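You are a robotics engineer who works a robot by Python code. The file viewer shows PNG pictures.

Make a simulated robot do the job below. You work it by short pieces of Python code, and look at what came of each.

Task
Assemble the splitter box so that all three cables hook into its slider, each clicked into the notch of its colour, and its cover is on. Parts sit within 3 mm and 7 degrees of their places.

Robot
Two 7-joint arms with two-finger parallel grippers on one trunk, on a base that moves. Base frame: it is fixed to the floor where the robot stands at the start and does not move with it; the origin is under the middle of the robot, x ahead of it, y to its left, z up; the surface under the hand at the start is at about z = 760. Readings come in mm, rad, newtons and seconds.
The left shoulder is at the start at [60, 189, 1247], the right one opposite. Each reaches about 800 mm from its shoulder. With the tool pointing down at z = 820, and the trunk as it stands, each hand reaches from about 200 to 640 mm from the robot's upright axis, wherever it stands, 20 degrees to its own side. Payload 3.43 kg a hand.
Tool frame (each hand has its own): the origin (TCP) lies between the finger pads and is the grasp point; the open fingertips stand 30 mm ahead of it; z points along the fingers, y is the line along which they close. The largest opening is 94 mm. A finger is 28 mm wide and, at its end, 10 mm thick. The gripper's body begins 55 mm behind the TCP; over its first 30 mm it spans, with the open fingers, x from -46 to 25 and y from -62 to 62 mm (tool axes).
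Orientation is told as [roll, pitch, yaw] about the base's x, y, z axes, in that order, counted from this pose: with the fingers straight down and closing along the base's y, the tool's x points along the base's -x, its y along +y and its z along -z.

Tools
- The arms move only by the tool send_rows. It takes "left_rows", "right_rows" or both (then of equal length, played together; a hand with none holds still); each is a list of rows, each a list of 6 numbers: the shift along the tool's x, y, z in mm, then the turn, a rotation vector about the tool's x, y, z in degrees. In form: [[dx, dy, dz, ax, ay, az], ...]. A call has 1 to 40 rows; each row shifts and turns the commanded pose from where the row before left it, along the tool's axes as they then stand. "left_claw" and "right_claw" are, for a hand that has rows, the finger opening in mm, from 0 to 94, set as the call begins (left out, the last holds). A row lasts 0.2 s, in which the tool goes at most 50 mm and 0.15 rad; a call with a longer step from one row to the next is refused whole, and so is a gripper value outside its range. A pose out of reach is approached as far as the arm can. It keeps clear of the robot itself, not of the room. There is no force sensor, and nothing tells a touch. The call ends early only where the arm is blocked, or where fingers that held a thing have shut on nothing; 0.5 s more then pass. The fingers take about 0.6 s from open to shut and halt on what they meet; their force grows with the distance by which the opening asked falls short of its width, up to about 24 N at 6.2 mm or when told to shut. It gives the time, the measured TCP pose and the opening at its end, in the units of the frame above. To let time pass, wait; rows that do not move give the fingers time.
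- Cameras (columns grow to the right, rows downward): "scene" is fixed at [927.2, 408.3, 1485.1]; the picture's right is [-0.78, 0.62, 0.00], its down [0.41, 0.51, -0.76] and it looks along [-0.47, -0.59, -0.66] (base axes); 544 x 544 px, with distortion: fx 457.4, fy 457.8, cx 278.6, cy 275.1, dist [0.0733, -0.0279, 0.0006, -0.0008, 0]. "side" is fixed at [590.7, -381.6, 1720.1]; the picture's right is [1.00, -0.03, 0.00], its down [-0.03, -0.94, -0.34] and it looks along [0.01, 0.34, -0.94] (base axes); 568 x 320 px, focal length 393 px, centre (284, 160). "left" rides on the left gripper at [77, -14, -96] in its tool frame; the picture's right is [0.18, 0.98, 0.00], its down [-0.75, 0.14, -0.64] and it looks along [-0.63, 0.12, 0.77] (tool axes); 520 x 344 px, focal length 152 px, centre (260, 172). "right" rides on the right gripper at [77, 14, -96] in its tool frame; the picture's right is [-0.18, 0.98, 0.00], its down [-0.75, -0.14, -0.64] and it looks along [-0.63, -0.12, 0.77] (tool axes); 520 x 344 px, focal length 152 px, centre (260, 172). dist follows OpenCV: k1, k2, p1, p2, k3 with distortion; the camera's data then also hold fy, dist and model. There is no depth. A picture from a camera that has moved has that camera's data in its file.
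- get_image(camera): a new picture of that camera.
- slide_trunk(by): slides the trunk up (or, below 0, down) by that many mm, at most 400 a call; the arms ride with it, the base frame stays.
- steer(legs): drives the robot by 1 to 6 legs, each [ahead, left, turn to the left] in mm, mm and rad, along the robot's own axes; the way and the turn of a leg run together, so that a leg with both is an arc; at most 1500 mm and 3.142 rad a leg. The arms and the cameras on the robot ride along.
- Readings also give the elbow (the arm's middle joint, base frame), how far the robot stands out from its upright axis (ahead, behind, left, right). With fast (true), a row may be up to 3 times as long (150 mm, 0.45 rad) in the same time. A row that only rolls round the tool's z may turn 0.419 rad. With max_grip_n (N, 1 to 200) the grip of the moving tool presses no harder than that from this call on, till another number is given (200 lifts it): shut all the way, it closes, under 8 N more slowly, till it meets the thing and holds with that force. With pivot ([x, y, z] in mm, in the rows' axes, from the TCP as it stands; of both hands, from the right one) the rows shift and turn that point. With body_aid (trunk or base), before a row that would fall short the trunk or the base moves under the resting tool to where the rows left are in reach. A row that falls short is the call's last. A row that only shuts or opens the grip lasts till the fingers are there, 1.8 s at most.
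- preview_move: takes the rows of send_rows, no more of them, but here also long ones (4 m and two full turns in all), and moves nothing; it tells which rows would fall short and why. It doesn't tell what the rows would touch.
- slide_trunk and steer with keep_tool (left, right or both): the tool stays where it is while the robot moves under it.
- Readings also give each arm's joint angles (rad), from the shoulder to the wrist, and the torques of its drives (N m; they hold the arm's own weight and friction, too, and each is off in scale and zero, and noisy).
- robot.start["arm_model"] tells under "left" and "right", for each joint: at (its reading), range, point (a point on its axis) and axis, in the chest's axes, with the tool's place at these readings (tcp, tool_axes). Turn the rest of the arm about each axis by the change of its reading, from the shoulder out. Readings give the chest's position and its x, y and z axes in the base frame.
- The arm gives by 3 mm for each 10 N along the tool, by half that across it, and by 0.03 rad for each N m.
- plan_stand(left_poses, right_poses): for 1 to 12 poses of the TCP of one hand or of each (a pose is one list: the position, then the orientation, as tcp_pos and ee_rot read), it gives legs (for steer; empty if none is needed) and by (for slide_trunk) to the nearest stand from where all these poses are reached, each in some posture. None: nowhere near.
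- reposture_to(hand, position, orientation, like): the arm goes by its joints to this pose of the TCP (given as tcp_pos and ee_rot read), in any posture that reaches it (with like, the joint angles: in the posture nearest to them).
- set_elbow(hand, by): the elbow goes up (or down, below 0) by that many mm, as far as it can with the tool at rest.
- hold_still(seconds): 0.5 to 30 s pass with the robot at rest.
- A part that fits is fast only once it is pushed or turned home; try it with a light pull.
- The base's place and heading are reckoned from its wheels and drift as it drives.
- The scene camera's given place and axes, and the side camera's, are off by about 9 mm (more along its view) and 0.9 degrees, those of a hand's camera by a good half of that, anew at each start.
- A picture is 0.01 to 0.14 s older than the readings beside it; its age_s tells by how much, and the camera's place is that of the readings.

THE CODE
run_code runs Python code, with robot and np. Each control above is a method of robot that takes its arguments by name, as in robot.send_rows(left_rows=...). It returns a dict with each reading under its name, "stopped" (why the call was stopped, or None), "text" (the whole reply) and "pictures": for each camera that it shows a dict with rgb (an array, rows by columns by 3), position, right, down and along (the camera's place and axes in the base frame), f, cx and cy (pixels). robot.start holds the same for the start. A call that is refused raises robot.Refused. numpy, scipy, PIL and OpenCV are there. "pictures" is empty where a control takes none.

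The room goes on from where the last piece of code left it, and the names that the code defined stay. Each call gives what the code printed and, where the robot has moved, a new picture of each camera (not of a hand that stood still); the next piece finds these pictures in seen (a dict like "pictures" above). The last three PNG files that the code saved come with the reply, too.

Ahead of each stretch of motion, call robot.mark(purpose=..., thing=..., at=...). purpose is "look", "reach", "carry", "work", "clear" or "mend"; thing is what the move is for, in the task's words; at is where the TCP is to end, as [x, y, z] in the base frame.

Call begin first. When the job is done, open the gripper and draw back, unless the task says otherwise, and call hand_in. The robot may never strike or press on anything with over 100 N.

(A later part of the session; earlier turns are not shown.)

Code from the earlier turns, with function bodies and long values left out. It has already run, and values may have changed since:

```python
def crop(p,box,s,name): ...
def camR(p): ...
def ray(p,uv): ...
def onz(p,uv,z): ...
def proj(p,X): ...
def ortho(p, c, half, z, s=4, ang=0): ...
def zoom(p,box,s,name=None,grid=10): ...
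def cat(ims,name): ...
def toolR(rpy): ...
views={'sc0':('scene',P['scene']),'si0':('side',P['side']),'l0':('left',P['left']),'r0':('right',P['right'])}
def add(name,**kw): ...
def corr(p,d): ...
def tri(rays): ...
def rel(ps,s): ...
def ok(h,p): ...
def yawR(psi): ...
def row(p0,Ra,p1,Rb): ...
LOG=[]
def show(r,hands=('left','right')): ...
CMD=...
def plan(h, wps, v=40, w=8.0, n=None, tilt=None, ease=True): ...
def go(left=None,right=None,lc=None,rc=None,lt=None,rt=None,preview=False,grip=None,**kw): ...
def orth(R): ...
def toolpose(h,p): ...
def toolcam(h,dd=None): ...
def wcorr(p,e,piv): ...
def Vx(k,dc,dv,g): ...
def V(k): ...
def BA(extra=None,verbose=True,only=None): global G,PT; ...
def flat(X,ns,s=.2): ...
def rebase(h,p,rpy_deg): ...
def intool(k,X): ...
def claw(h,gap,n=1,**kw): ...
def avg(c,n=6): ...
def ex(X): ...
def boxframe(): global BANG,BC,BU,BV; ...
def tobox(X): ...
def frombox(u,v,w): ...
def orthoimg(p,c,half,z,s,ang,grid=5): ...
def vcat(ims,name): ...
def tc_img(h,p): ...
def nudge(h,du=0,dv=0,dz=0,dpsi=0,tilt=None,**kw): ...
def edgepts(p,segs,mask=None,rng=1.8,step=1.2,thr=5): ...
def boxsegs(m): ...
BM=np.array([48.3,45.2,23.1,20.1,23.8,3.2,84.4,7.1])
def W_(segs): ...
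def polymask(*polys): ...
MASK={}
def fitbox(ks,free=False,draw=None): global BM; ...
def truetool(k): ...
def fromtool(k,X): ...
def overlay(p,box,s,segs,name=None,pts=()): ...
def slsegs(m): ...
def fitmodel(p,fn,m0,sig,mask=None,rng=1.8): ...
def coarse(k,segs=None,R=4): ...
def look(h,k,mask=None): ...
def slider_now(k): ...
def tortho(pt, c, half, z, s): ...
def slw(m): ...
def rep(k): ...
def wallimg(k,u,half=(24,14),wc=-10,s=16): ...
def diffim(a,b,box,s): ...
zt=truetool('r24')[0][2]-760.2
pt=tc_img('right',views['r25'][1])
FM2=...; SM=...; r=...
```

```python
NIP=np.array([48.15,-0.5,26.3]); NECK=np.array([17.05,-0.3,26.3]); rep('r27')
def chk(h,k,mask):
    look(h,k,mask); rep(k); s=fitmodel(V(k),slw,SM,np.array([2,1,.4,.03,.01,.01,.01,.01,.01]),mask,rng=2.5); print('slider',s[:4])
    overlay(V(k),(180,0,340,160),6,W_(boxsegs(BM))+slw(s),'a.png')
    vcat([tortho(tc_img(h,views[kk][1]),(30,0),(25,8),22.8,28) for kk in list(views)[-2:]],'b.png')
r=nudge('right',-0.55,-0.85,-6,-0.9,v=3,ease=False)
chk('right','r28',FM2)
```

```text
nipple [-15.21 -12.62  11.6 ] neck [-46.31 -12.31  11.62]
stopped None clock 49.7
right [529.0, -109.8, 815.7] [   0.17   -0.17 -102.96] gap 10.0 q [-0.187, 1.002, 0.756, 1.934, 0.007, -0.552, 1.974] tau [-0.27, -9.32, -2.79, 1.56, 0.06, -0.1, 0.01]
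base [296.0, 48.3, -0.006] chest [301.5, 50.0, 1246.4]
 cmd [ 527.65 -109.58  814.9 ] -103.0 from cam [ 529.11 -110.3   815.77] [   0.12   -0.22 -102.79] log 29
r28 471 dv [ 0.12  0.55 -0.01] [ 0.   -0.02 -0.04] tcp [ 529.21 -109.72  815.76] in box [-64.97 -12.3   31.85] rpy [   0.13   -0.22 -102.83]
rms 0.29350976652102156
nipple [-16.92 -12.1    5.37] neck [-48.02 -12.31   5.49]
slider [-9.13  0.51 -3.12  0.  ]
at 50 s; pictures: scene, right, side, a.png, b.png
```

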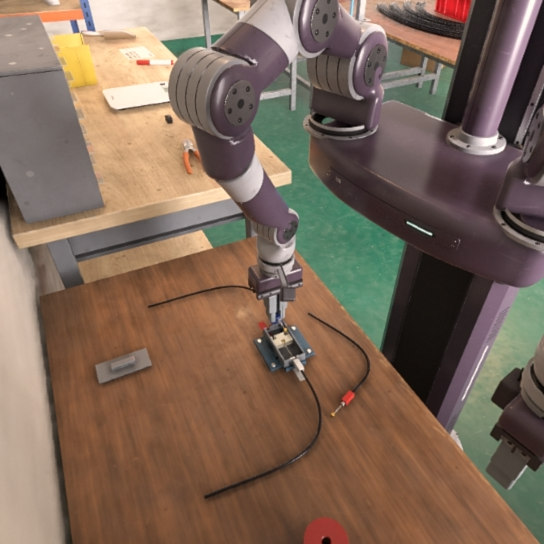

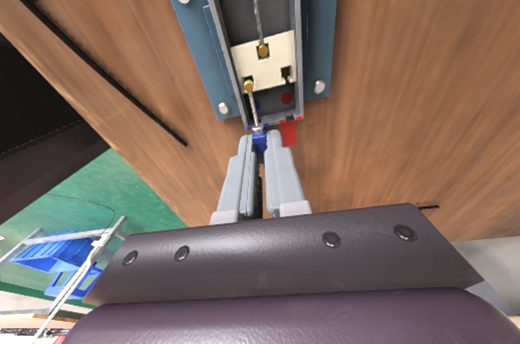

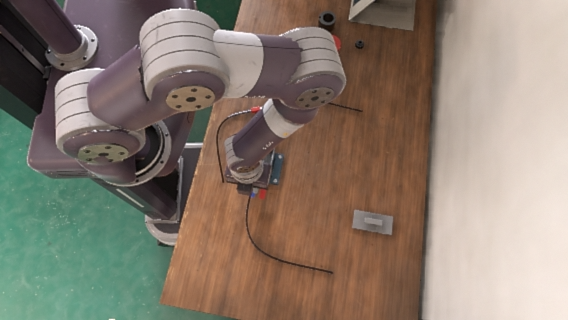

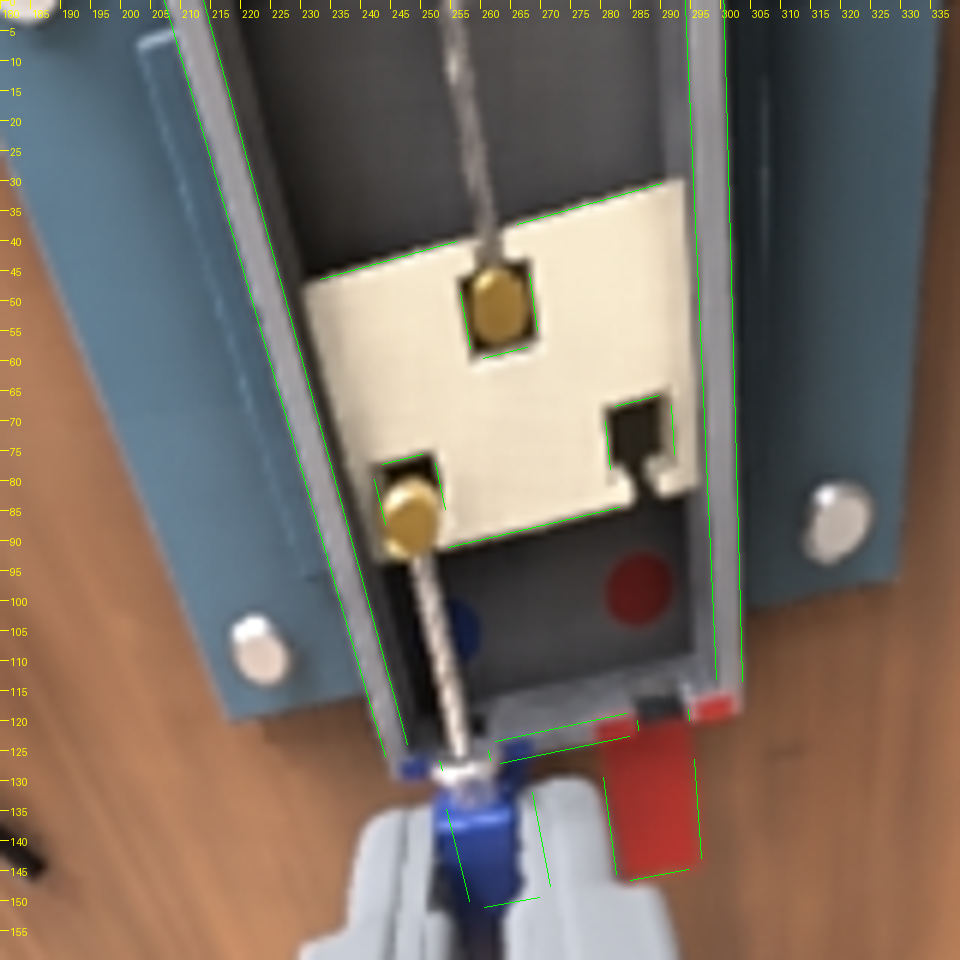

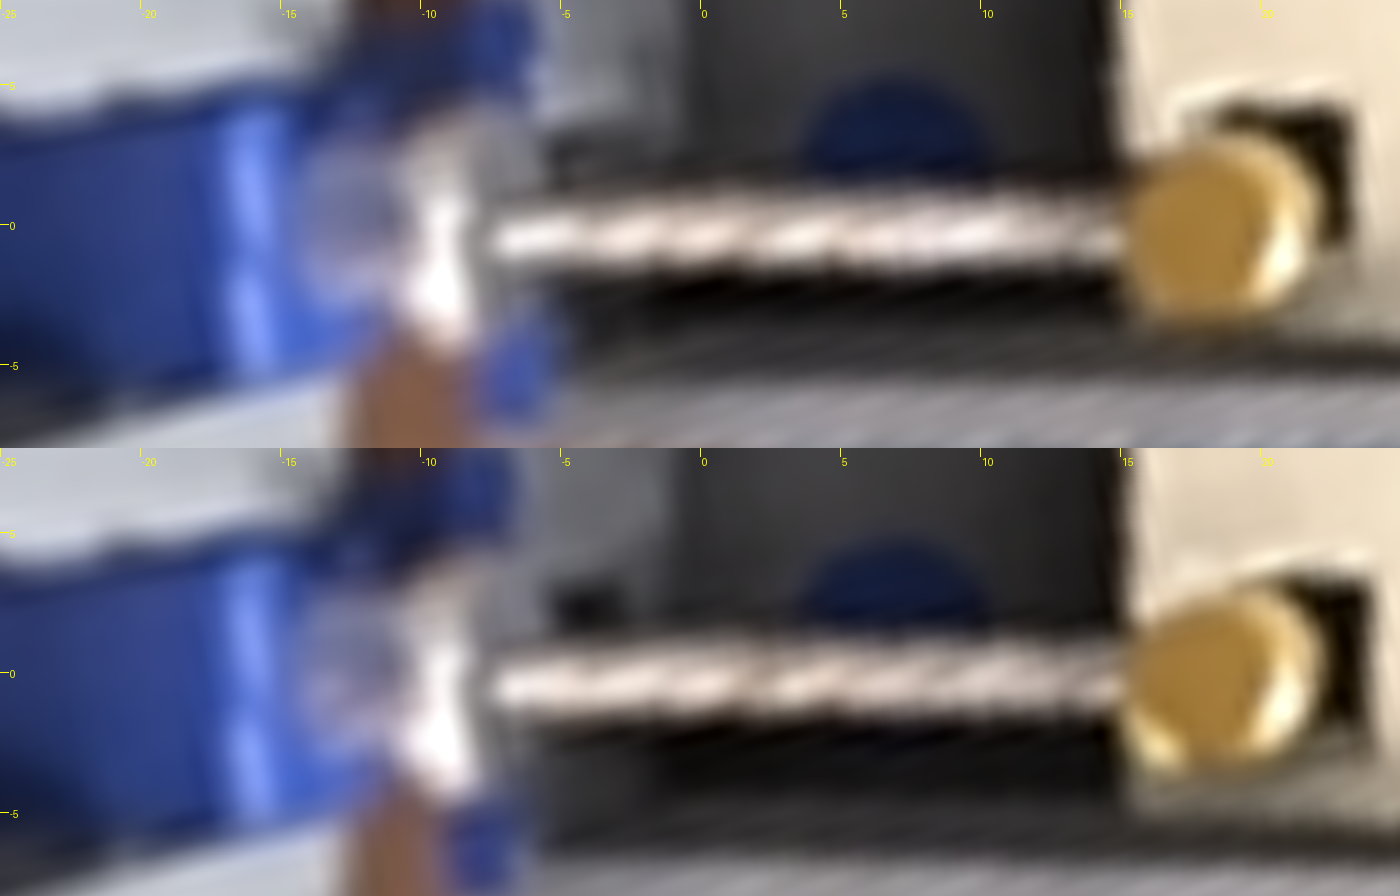

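```python
r=nudge('right',1.1,-0.55,-1.2,0)
chk('right','r29',FM2)
```

```text
stopped None clock 50.2
right [527.4, -107.6, 813.6] [   0.29   -0.17 -102.96] gap 10.0 q [-0.195, 1.009, 0.757, 1.929, 0.009, -0.557, 1.981] tau [0.09, -9.47, -2.59, 1.7, 0.0, -0.09, -0.01]
base [296.0, 48.3, -0.006] chest [301.5, 50.1, 1246.4]
 cmd [ 527.35 -108.39  813.7 ] -103.0 from cam [ 528.27 -108.82  814.29] [   0.21   -0.18 -102.87] log 30
r29 437 dv [-0.43  0.44 -0.96] [-0.1  -0.01  0.  ] tcp [ 527.85 -108.52  813.44] in box [-64.07 -13.88  29.54] rpy [   0.23   -0.27 -102.87]
rms 0.2720541032779483
nipple [-16.05 -13.61   3.01] neck [-47.15 -13.84   3.15]
slider [-9.17  0.57 -3.2  -0.  ]
at 50 s; pictures: scene, side, a.png, b.png
```

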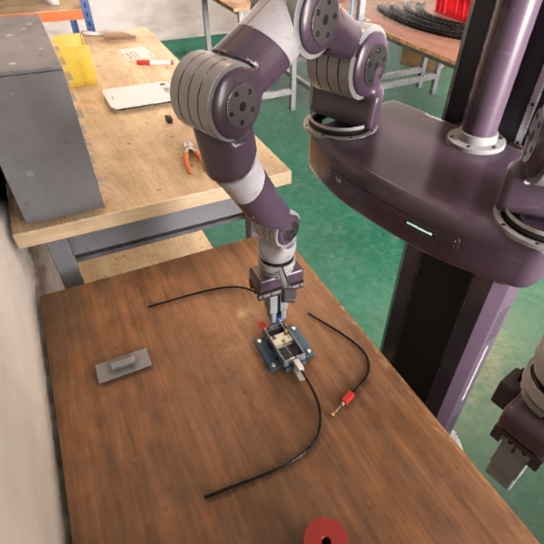

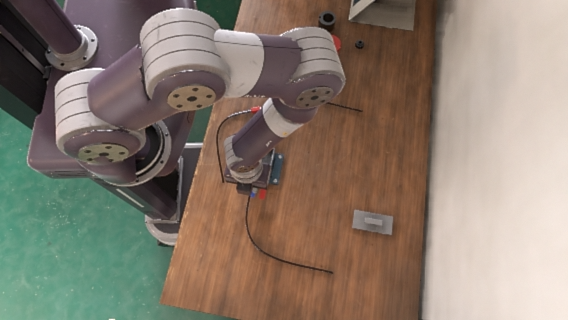

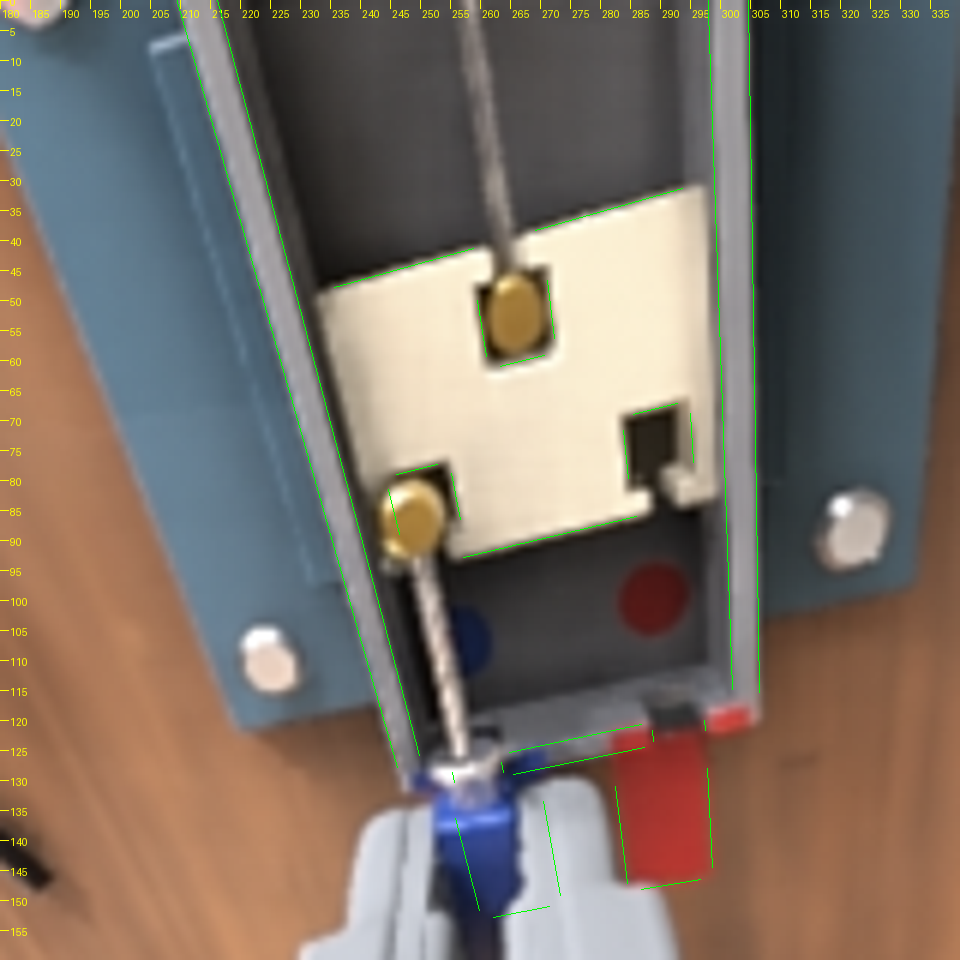

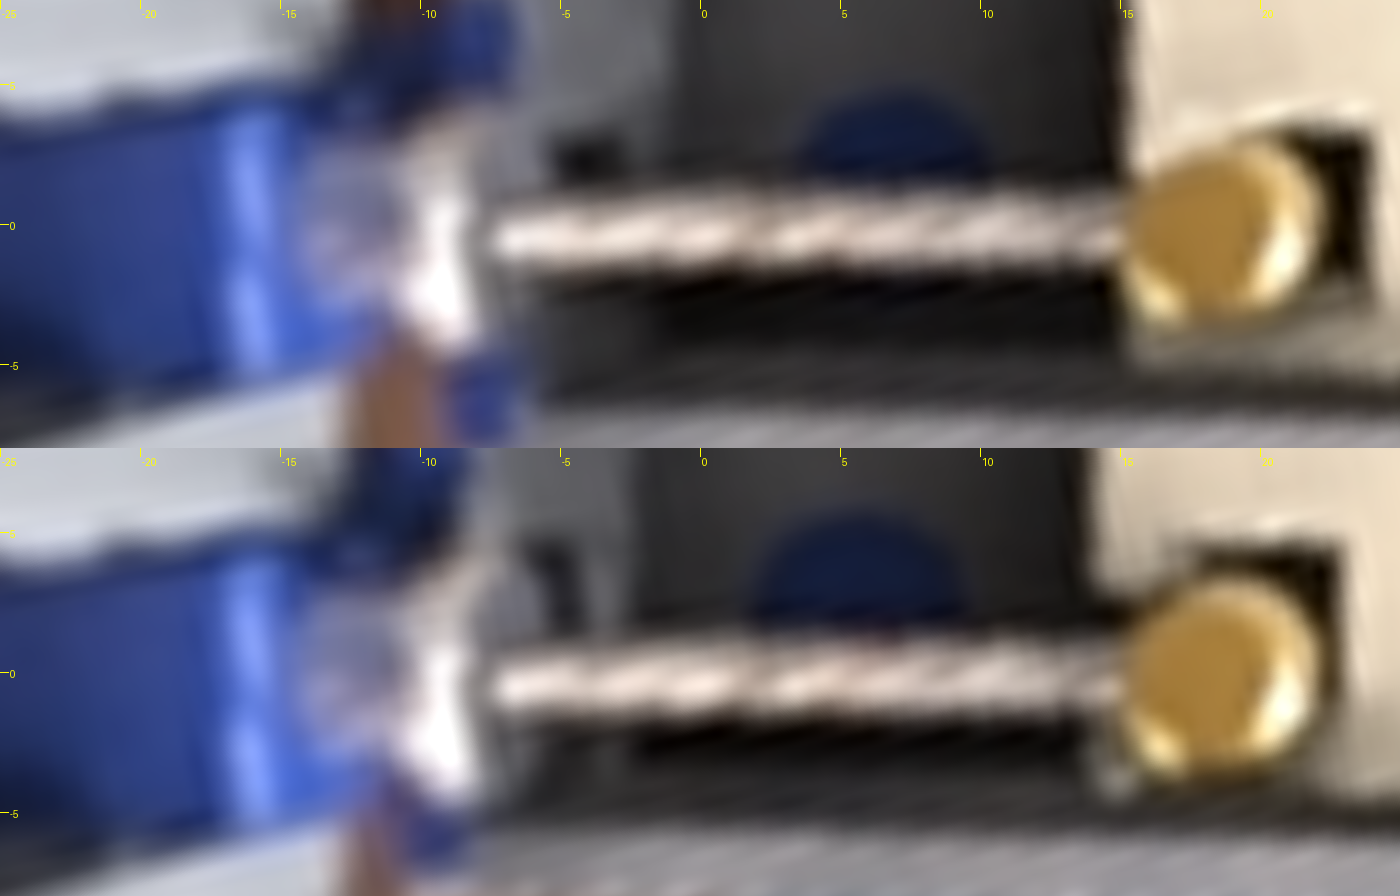

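```python
r=nudge('right',0.1,0.8,-2.2,0)
chk('right','r30',FM2)
```

```text
stopped None clock 50.9
right [527.8, -108.2, 810.6] [   0.17   -0.17 -102.96] gap 10.0 q [-0.194, 1.016, 0.756, 1.92, 0.007, -0.553, 1.979] tau [0.39, -9.23, -2.87, 1.39, -0.01, -0.08, -0.1]
base [295.9, 48.3, -0.006] chest [301.5, 50.1, 1246.4]
 cmd [ 528.15 -108.46  811.5 ] -103.0 from cam [ 528.58 -110.46  813.23] [   0.13   -0.27 -102.82] log 31
r30 482 dv [ 0.45  1.78 -1.72] [-0.01 -0.02  0.06] tcp [ 529.12 -108.72  811.51] in box [-64.   -12.6   27.61] rpy [   0.15   -0.27 -102.76]
rms 0.28667177257389465
nipple [-15.97 -12.45   1.08] neck [-47.07 -12.62   1.23]
slider [-9.27  0.5  -3.37 -0.  ]
at 51 s; pictures: scene, side, a.png, b.png
```

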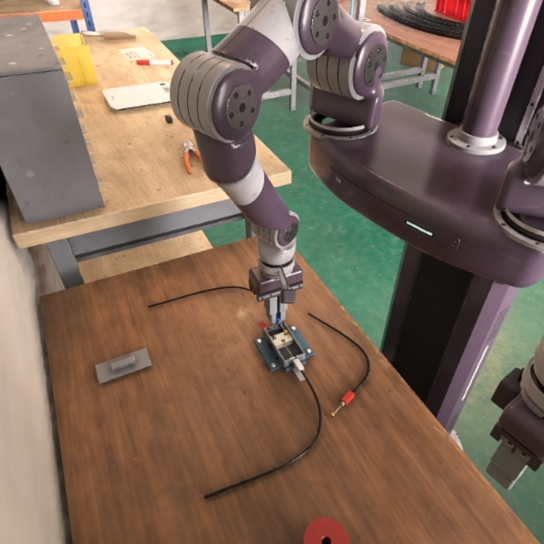

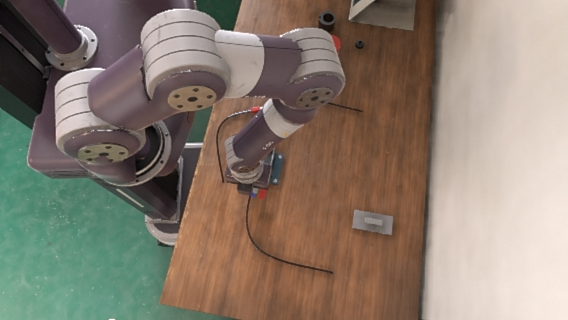

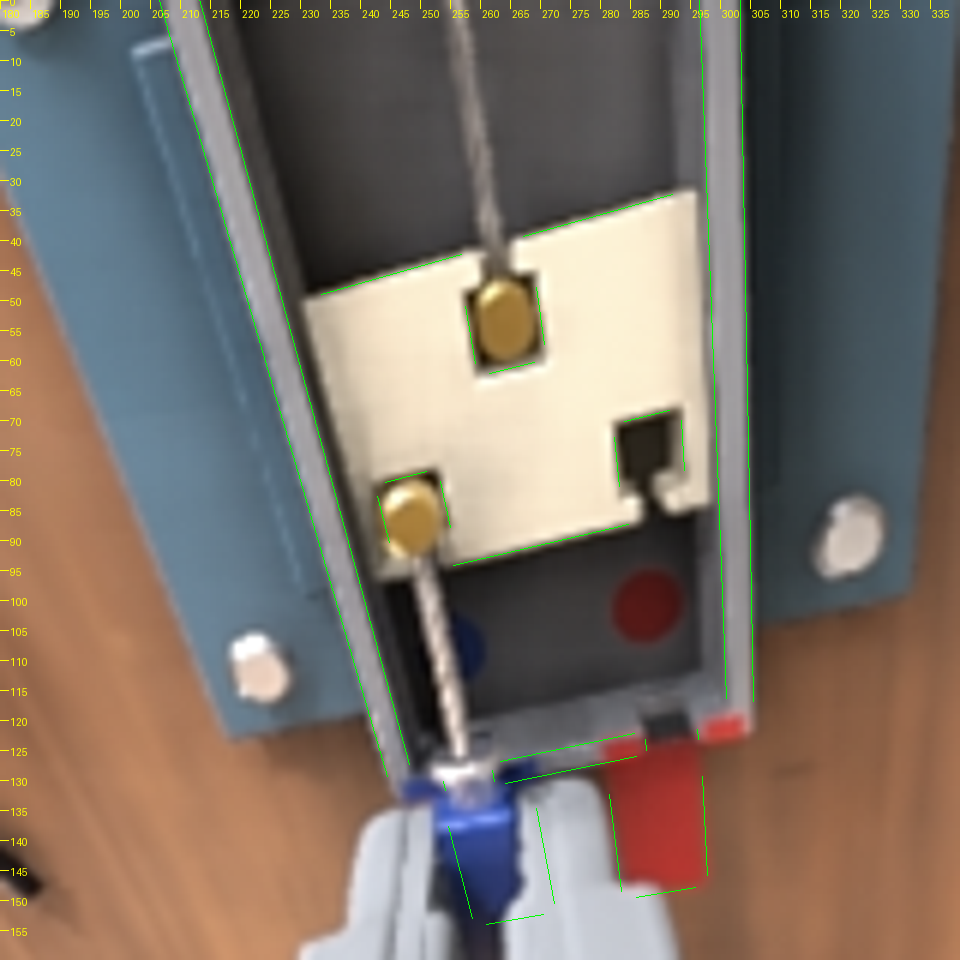

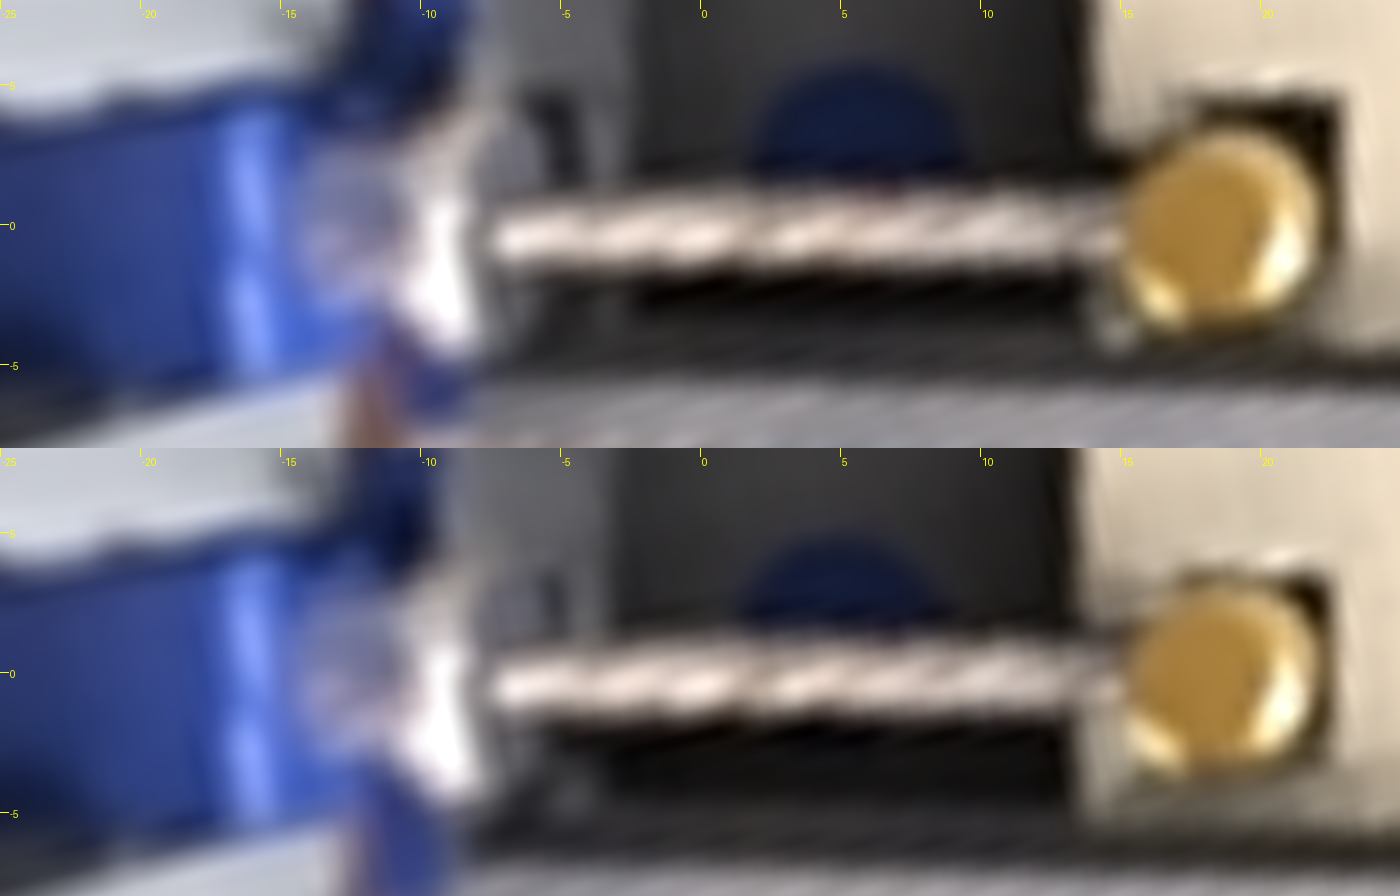

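```python
robot.mark(purpose='work',thing='blue cable',at=[529,-108.7,802])
r=nudge('right',0,-0.2,-8.3,0,v=2.5,ease=False)
chk('right','r31',FM2)
```

```text
stopped None clock 52.1
right [528.6, -107.8, 803.0] [   0.17   -0.17 -102.96] gap 10.0 q [-0.192, 1.045, 0.757, 1.89, 0.007, -0.553, 1.977] tau [0.13, -9.51, -2.86, 1.12, -0.02, -0.06, -0.07]
base [296.0, 48.3, -0.006] chest [301.5, 50.1, 1246.4]
 cmd [ 527.95 -108.42  803.2 ] -103.0 from cam [ 529.17 -109.9   803.69] [   0.15   -0.24 -102.86] log 32
r31 541 dv [-0.8  -1.86 -0.63] [-0.01 -0.01  0.12] tcp [ 528.51 -111.82  803.06] in box [-67.17 -12.54  19.16] rpy [   0.16   -0.25 -102.74]
rms 0.2938558078960987
nipple [-19.13 -12.41  -7.35] neck [-50.23 -12.57  -7.22]
slider [-10.07   0.55  -2.46  -0.01]
at 52 s; pictures: scene, right, side, a.png, b.png
```

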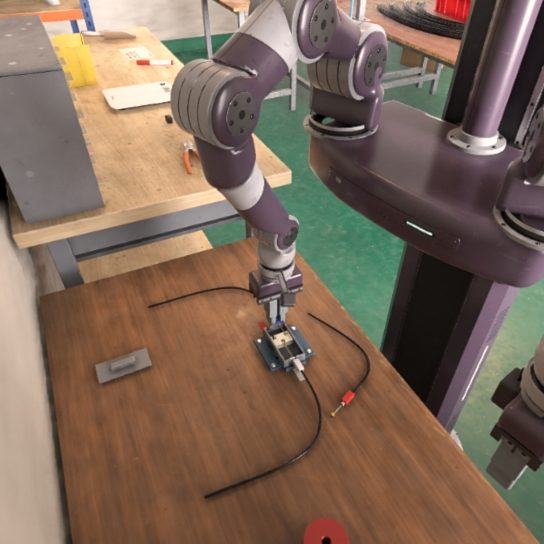

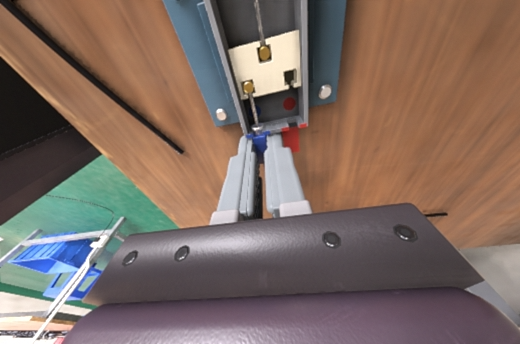

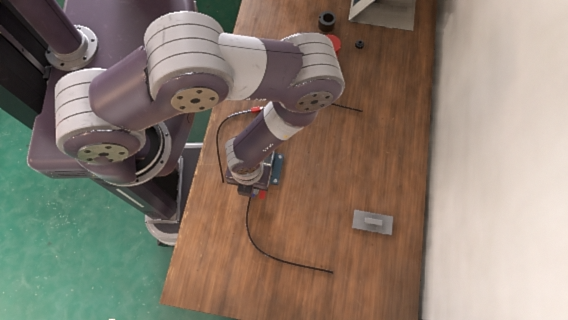

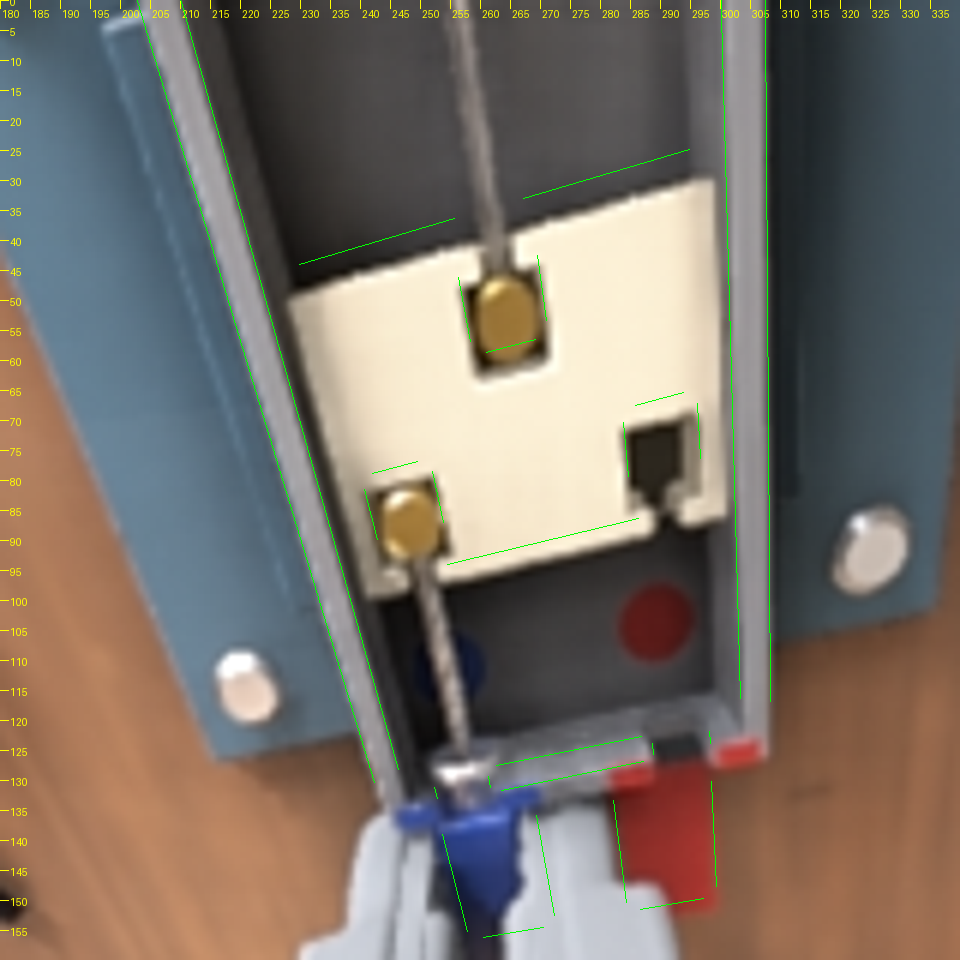

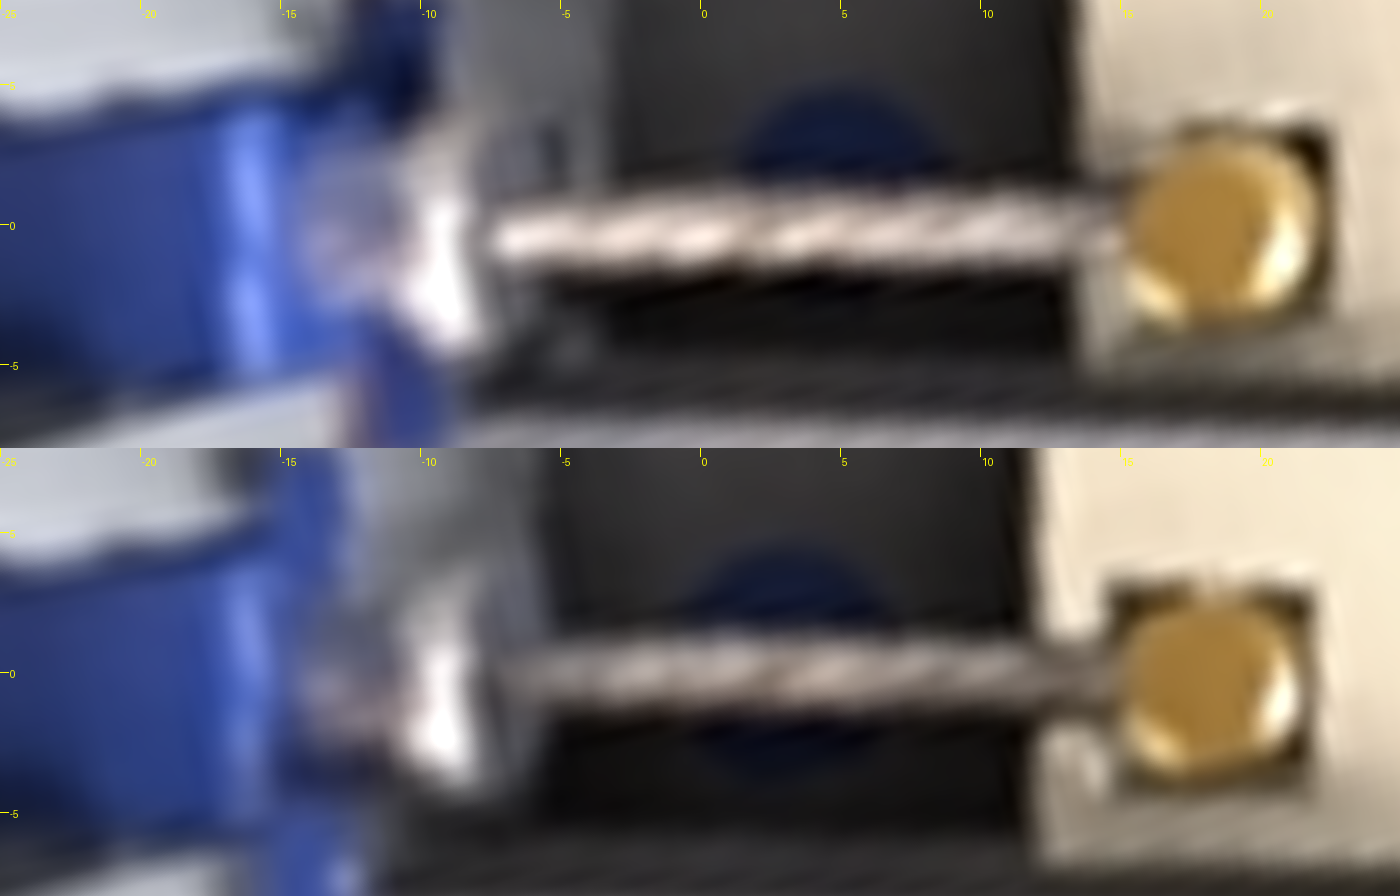

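```python
SM[:4]=[-9.15,0.55,-3.4,0]
def look(h,k,mask=None):
    views[k]=(h,avg(h)); MASK[k]=mask; coarse(k,W_(boxsegs(BM))+slw(SM)); fitbox([k])
r=nudge('right',0,0,-4.3,0,v=2.2,ease=False)
chk('right','r32',FM2)
```

```text
stopped None clock 52.6
right [528.4, -108.3, 800.8] [   0.17   -0.17 -102.96] gap 10.0 q [-0.194, 1.054, 0.757, 1.883, 0.009, -0.555, 1.979] tau [-0.12, -7.47, -1.93, 0.18, -0.36, -0.03, 0.02]
base [296.0, 48.3, -0.006] chest [301.3, 50.1, 1246.6]
 cmd [ 527.95 -108.42  798.9 ] -103.0 from cam [ 527.37 -110.17  800.7 ] [   0.09   -0.31 -102.92] log 33
r32 523 dv [1.28 1.79 0.44] [-0.06 -0.02  0.13] tcp [ 528.83 -108.53  801.2 ] in box [-63.88 -12.92  17.3 ] rpy [   0.13   -0.37 -102.79]
rms 0.30236565019490236
nipple [-15.9  -12.77  -9.31] neck [-46.99 -12.95  -9.11]
slider [-8.88  0.55 -3.4  -0.  ]
at 53 s; pictures: scene, side, a.png, b.png
```

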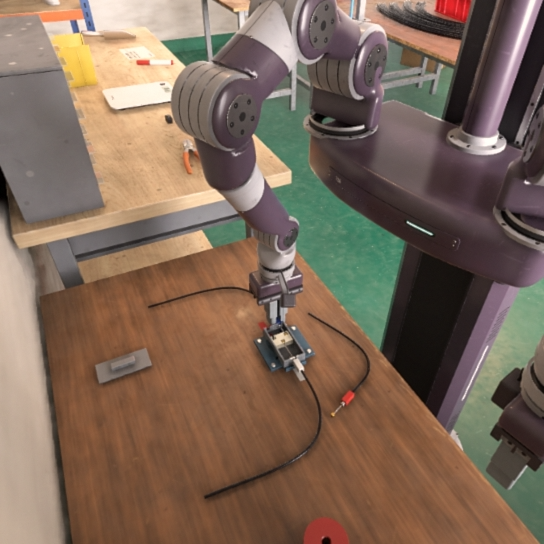

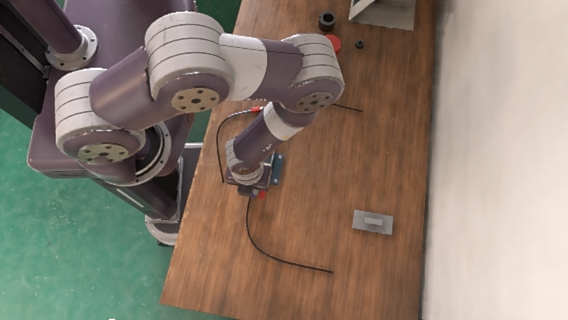

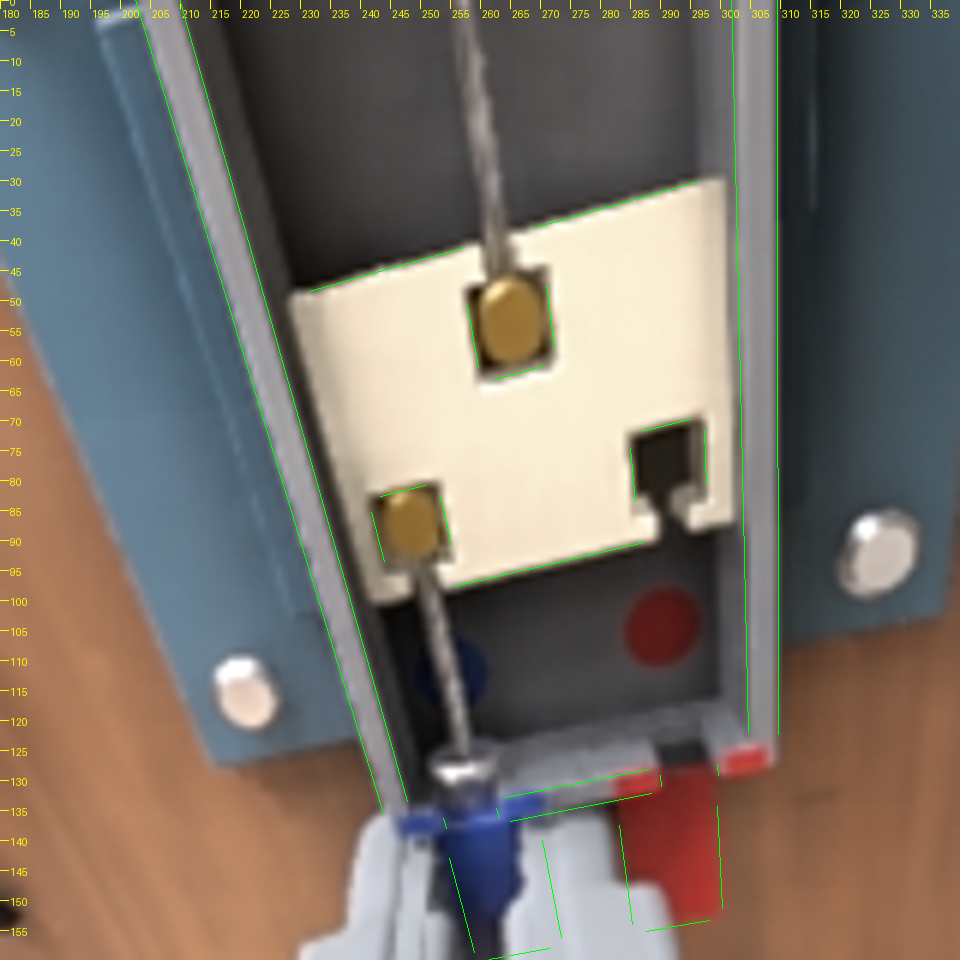

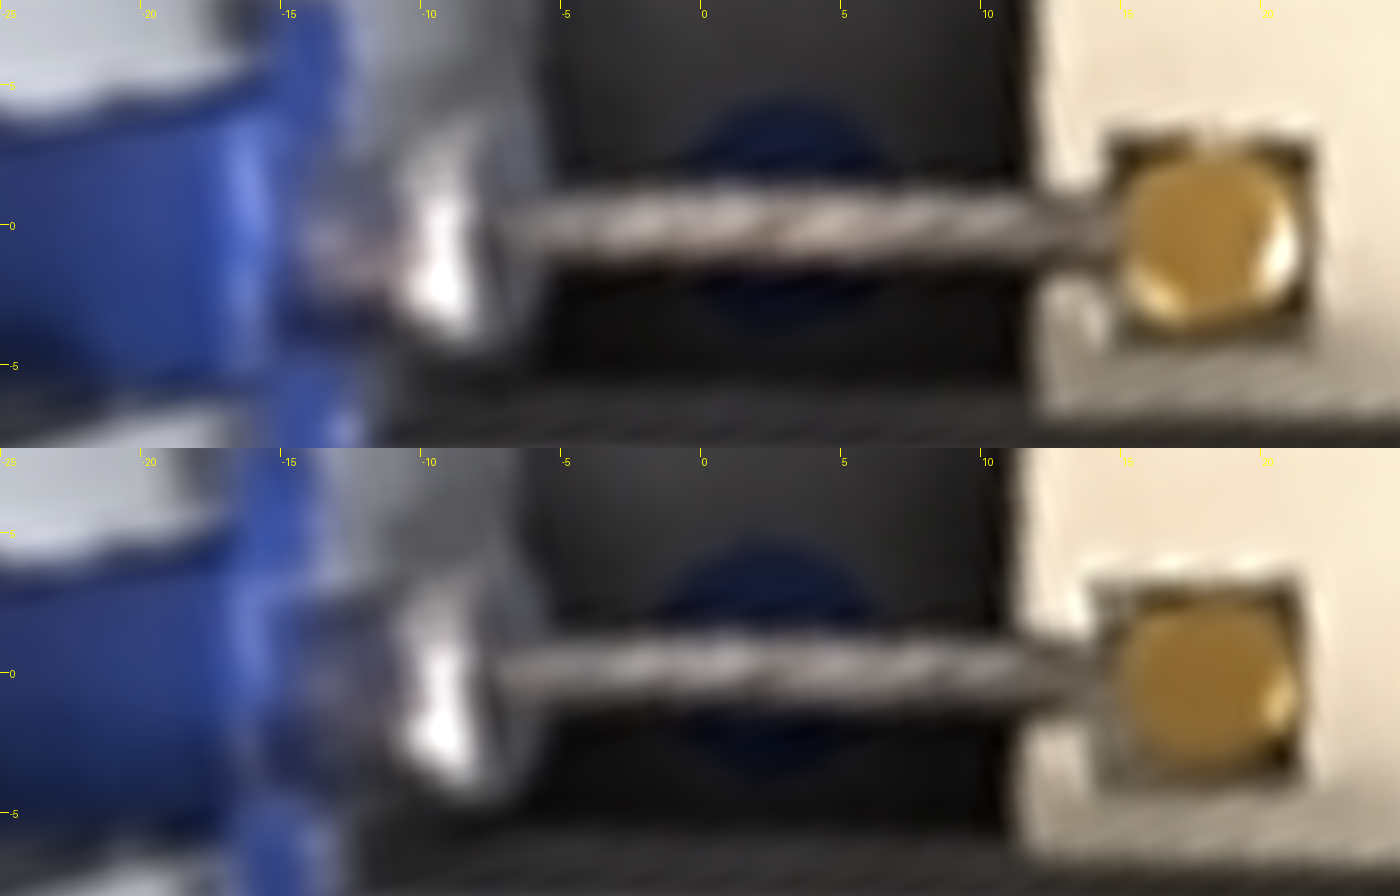

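```python
def zrows(h,dzs):
    R=CMD[h][1]; rows=[[float(v) for v in R.T@np.array([0,0,z])]+[0,0,0] for z in dzs]
    r=robot.send_rows(**{h+'_rows':rows}); CMD[h][0]=CMD[h][0]+[0,0,sum(dzs)]; LOG.append(r); show(r,[h]); print('cmd',CMD[h][0]); return r
r=zrows('right',[-1.7,0,0,3,3])
chk('right','r33',FM2)
diffim(views['r32'][1],views['r33'][1],(160,0,360,160),6).save('c.png')
```

```text
stopped None clock 54.0
right [528.1, -108.0, 801.6] [   0.11   -0.46 -102.96] gap 10.0 q [-0.201, 1.049, 0.759, 1.888, 0.016, -0.553, 1.979] tau [-0.51, -9.28, -2.22, 1.71, -0.04, -0.04, -0.01]
base [295.9, 48.3, -0.006] chest [301.6, 50.1, 1246.2]
cmd [ 527.95 -108.42  803.2 ]
r33 530 dv [ 1.02  1.34 -1.52] [0.01 0.07 0.07] tcp [ 528.85 -108.55  801.24] in box [-63.89 -12.89  17.34] rpy [   0.01   -0.49 -102.79]
rms 0.2954281085356459
nipple [-15.96 -12.79  -9.37] neck [-47.06 -12.98  -9.11]
slider [-8.96  0.55 -3.44 -0.  ]
at 54 s; pictures: scene, side, a.png, b.png, c.png
```

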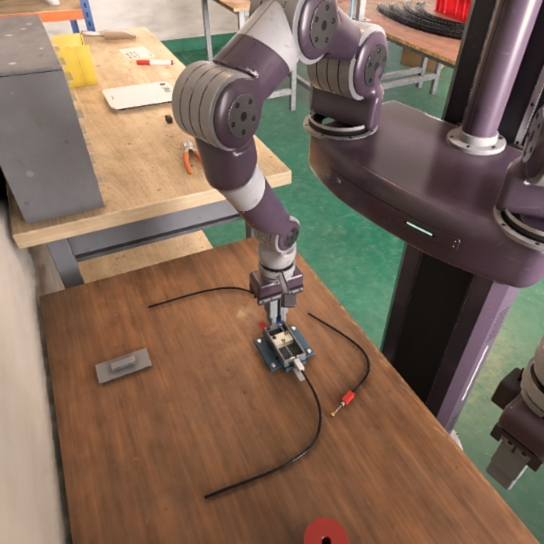

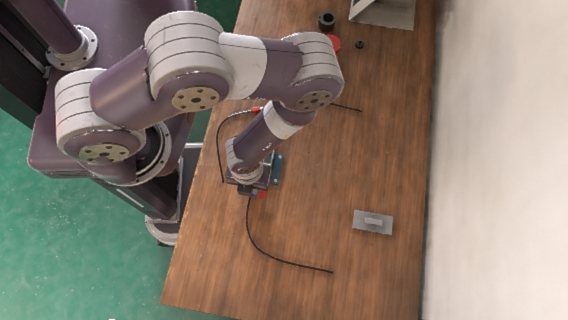

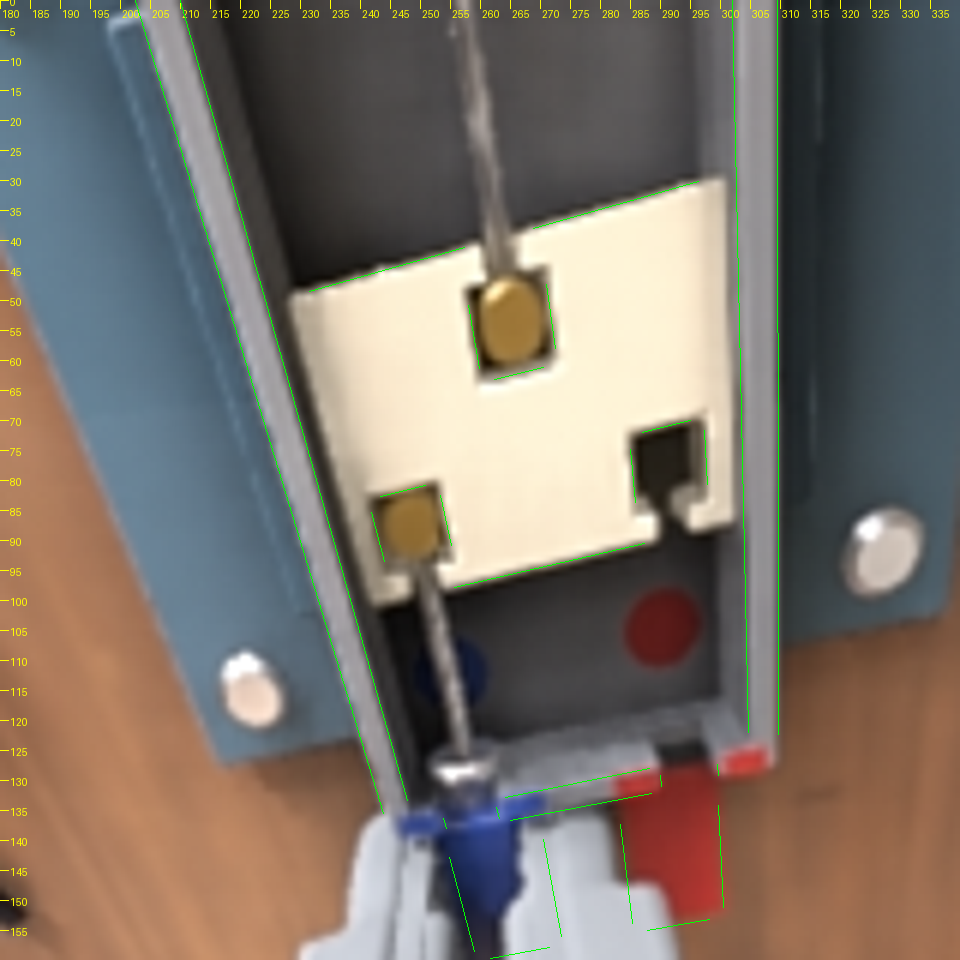

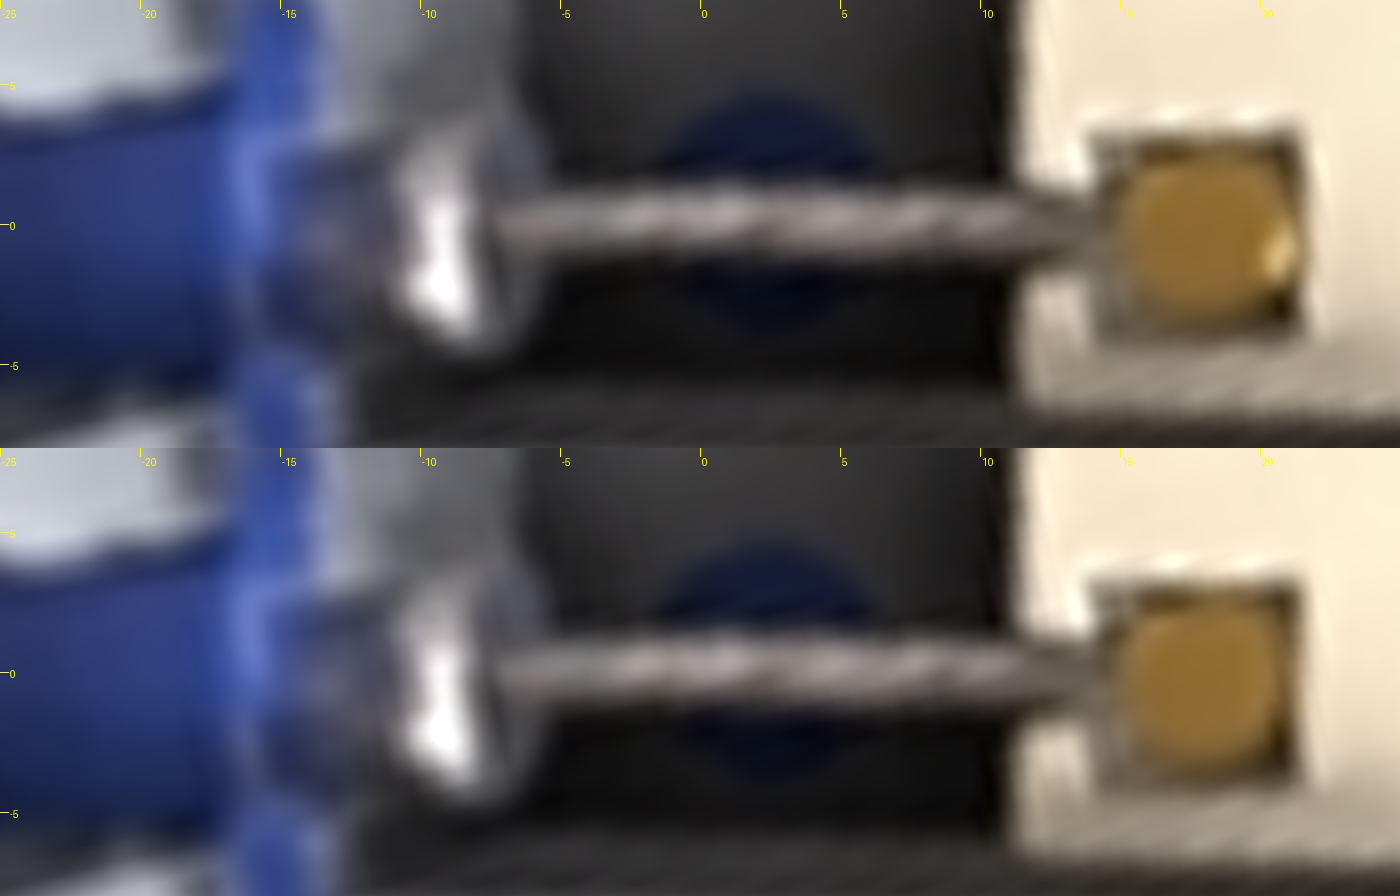

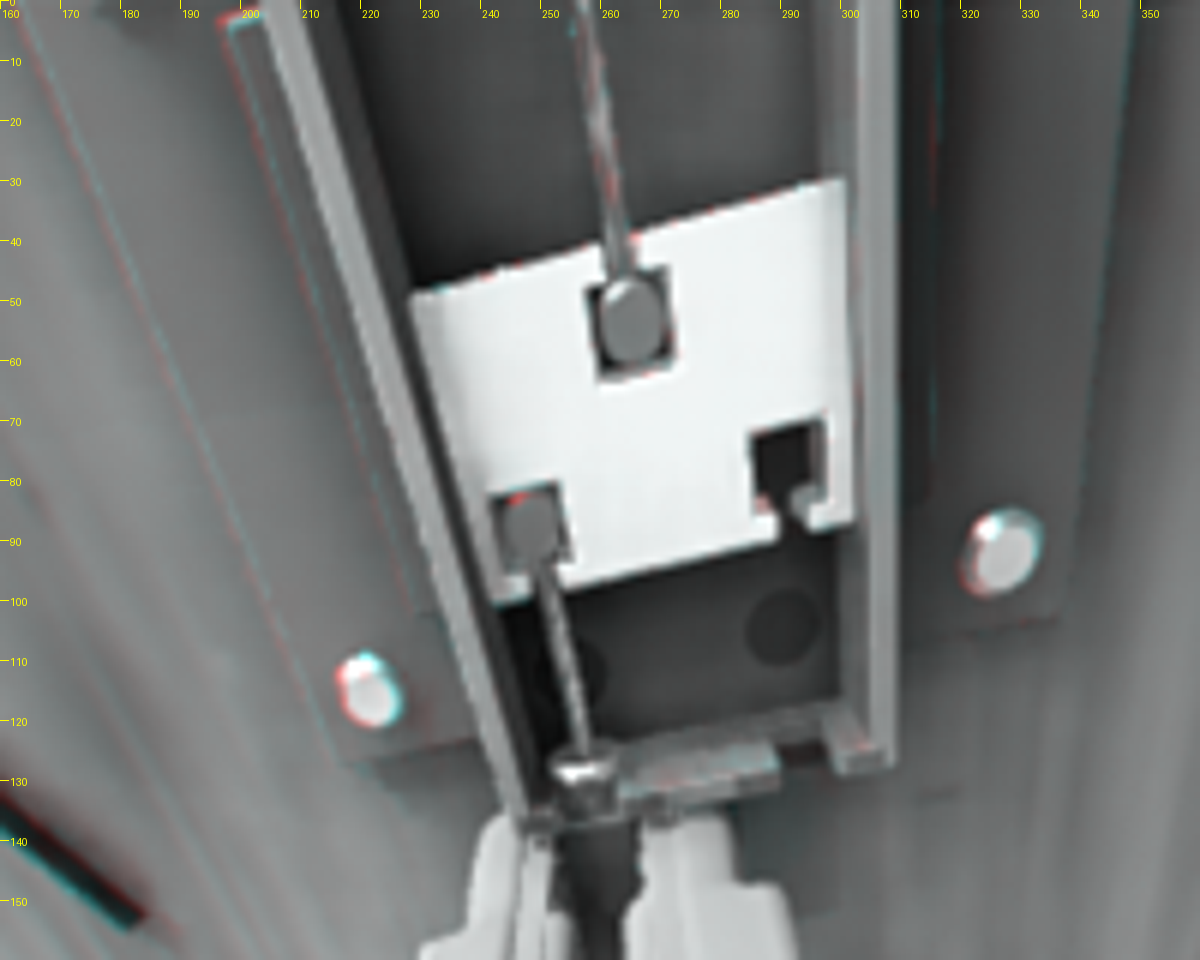

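```python
r=zrows('right',[1.3])
chk('right','r34',FM2)
diffim(views['r32'][1],views['r34'][1],(160,0,360,160),6).save('c.png')
```

```text
stopped None clock 54.4
right [527.4, -107.6, 802.8] [   0.11   -0.34 -102.96] gap 10.0 q [-0.197, 1.042, 0.759, 1.894, 0.012, -0.553, 1.977] tau [0.32, -9.47, -2.55, 2.05, -0.02, -0.13, -0.06]
base [295.9, 48.3, -0.006] chest [301.7, 50.3, 1246.4]
cmd [ 527.95 -108.42  804.5 ]
r34 527 dv [ 0.45  1.49 -3.82] [-0.04 -0.03  0.08] tcp [ 528.91 -108.54  801.23] in box [-63.87 -12.83  17.32] rpy [  -0.04   -0.47 -102.77]
rms 0.30451672195768853
nipple [-15.94 -12.77  -9.37] neck [-47.04 -12.95  -9.11]
slider [-8.93  0.56 -3.46 -0.  ]
at 54 s; pictures: scene, side, a.png, b.png, c.png
```

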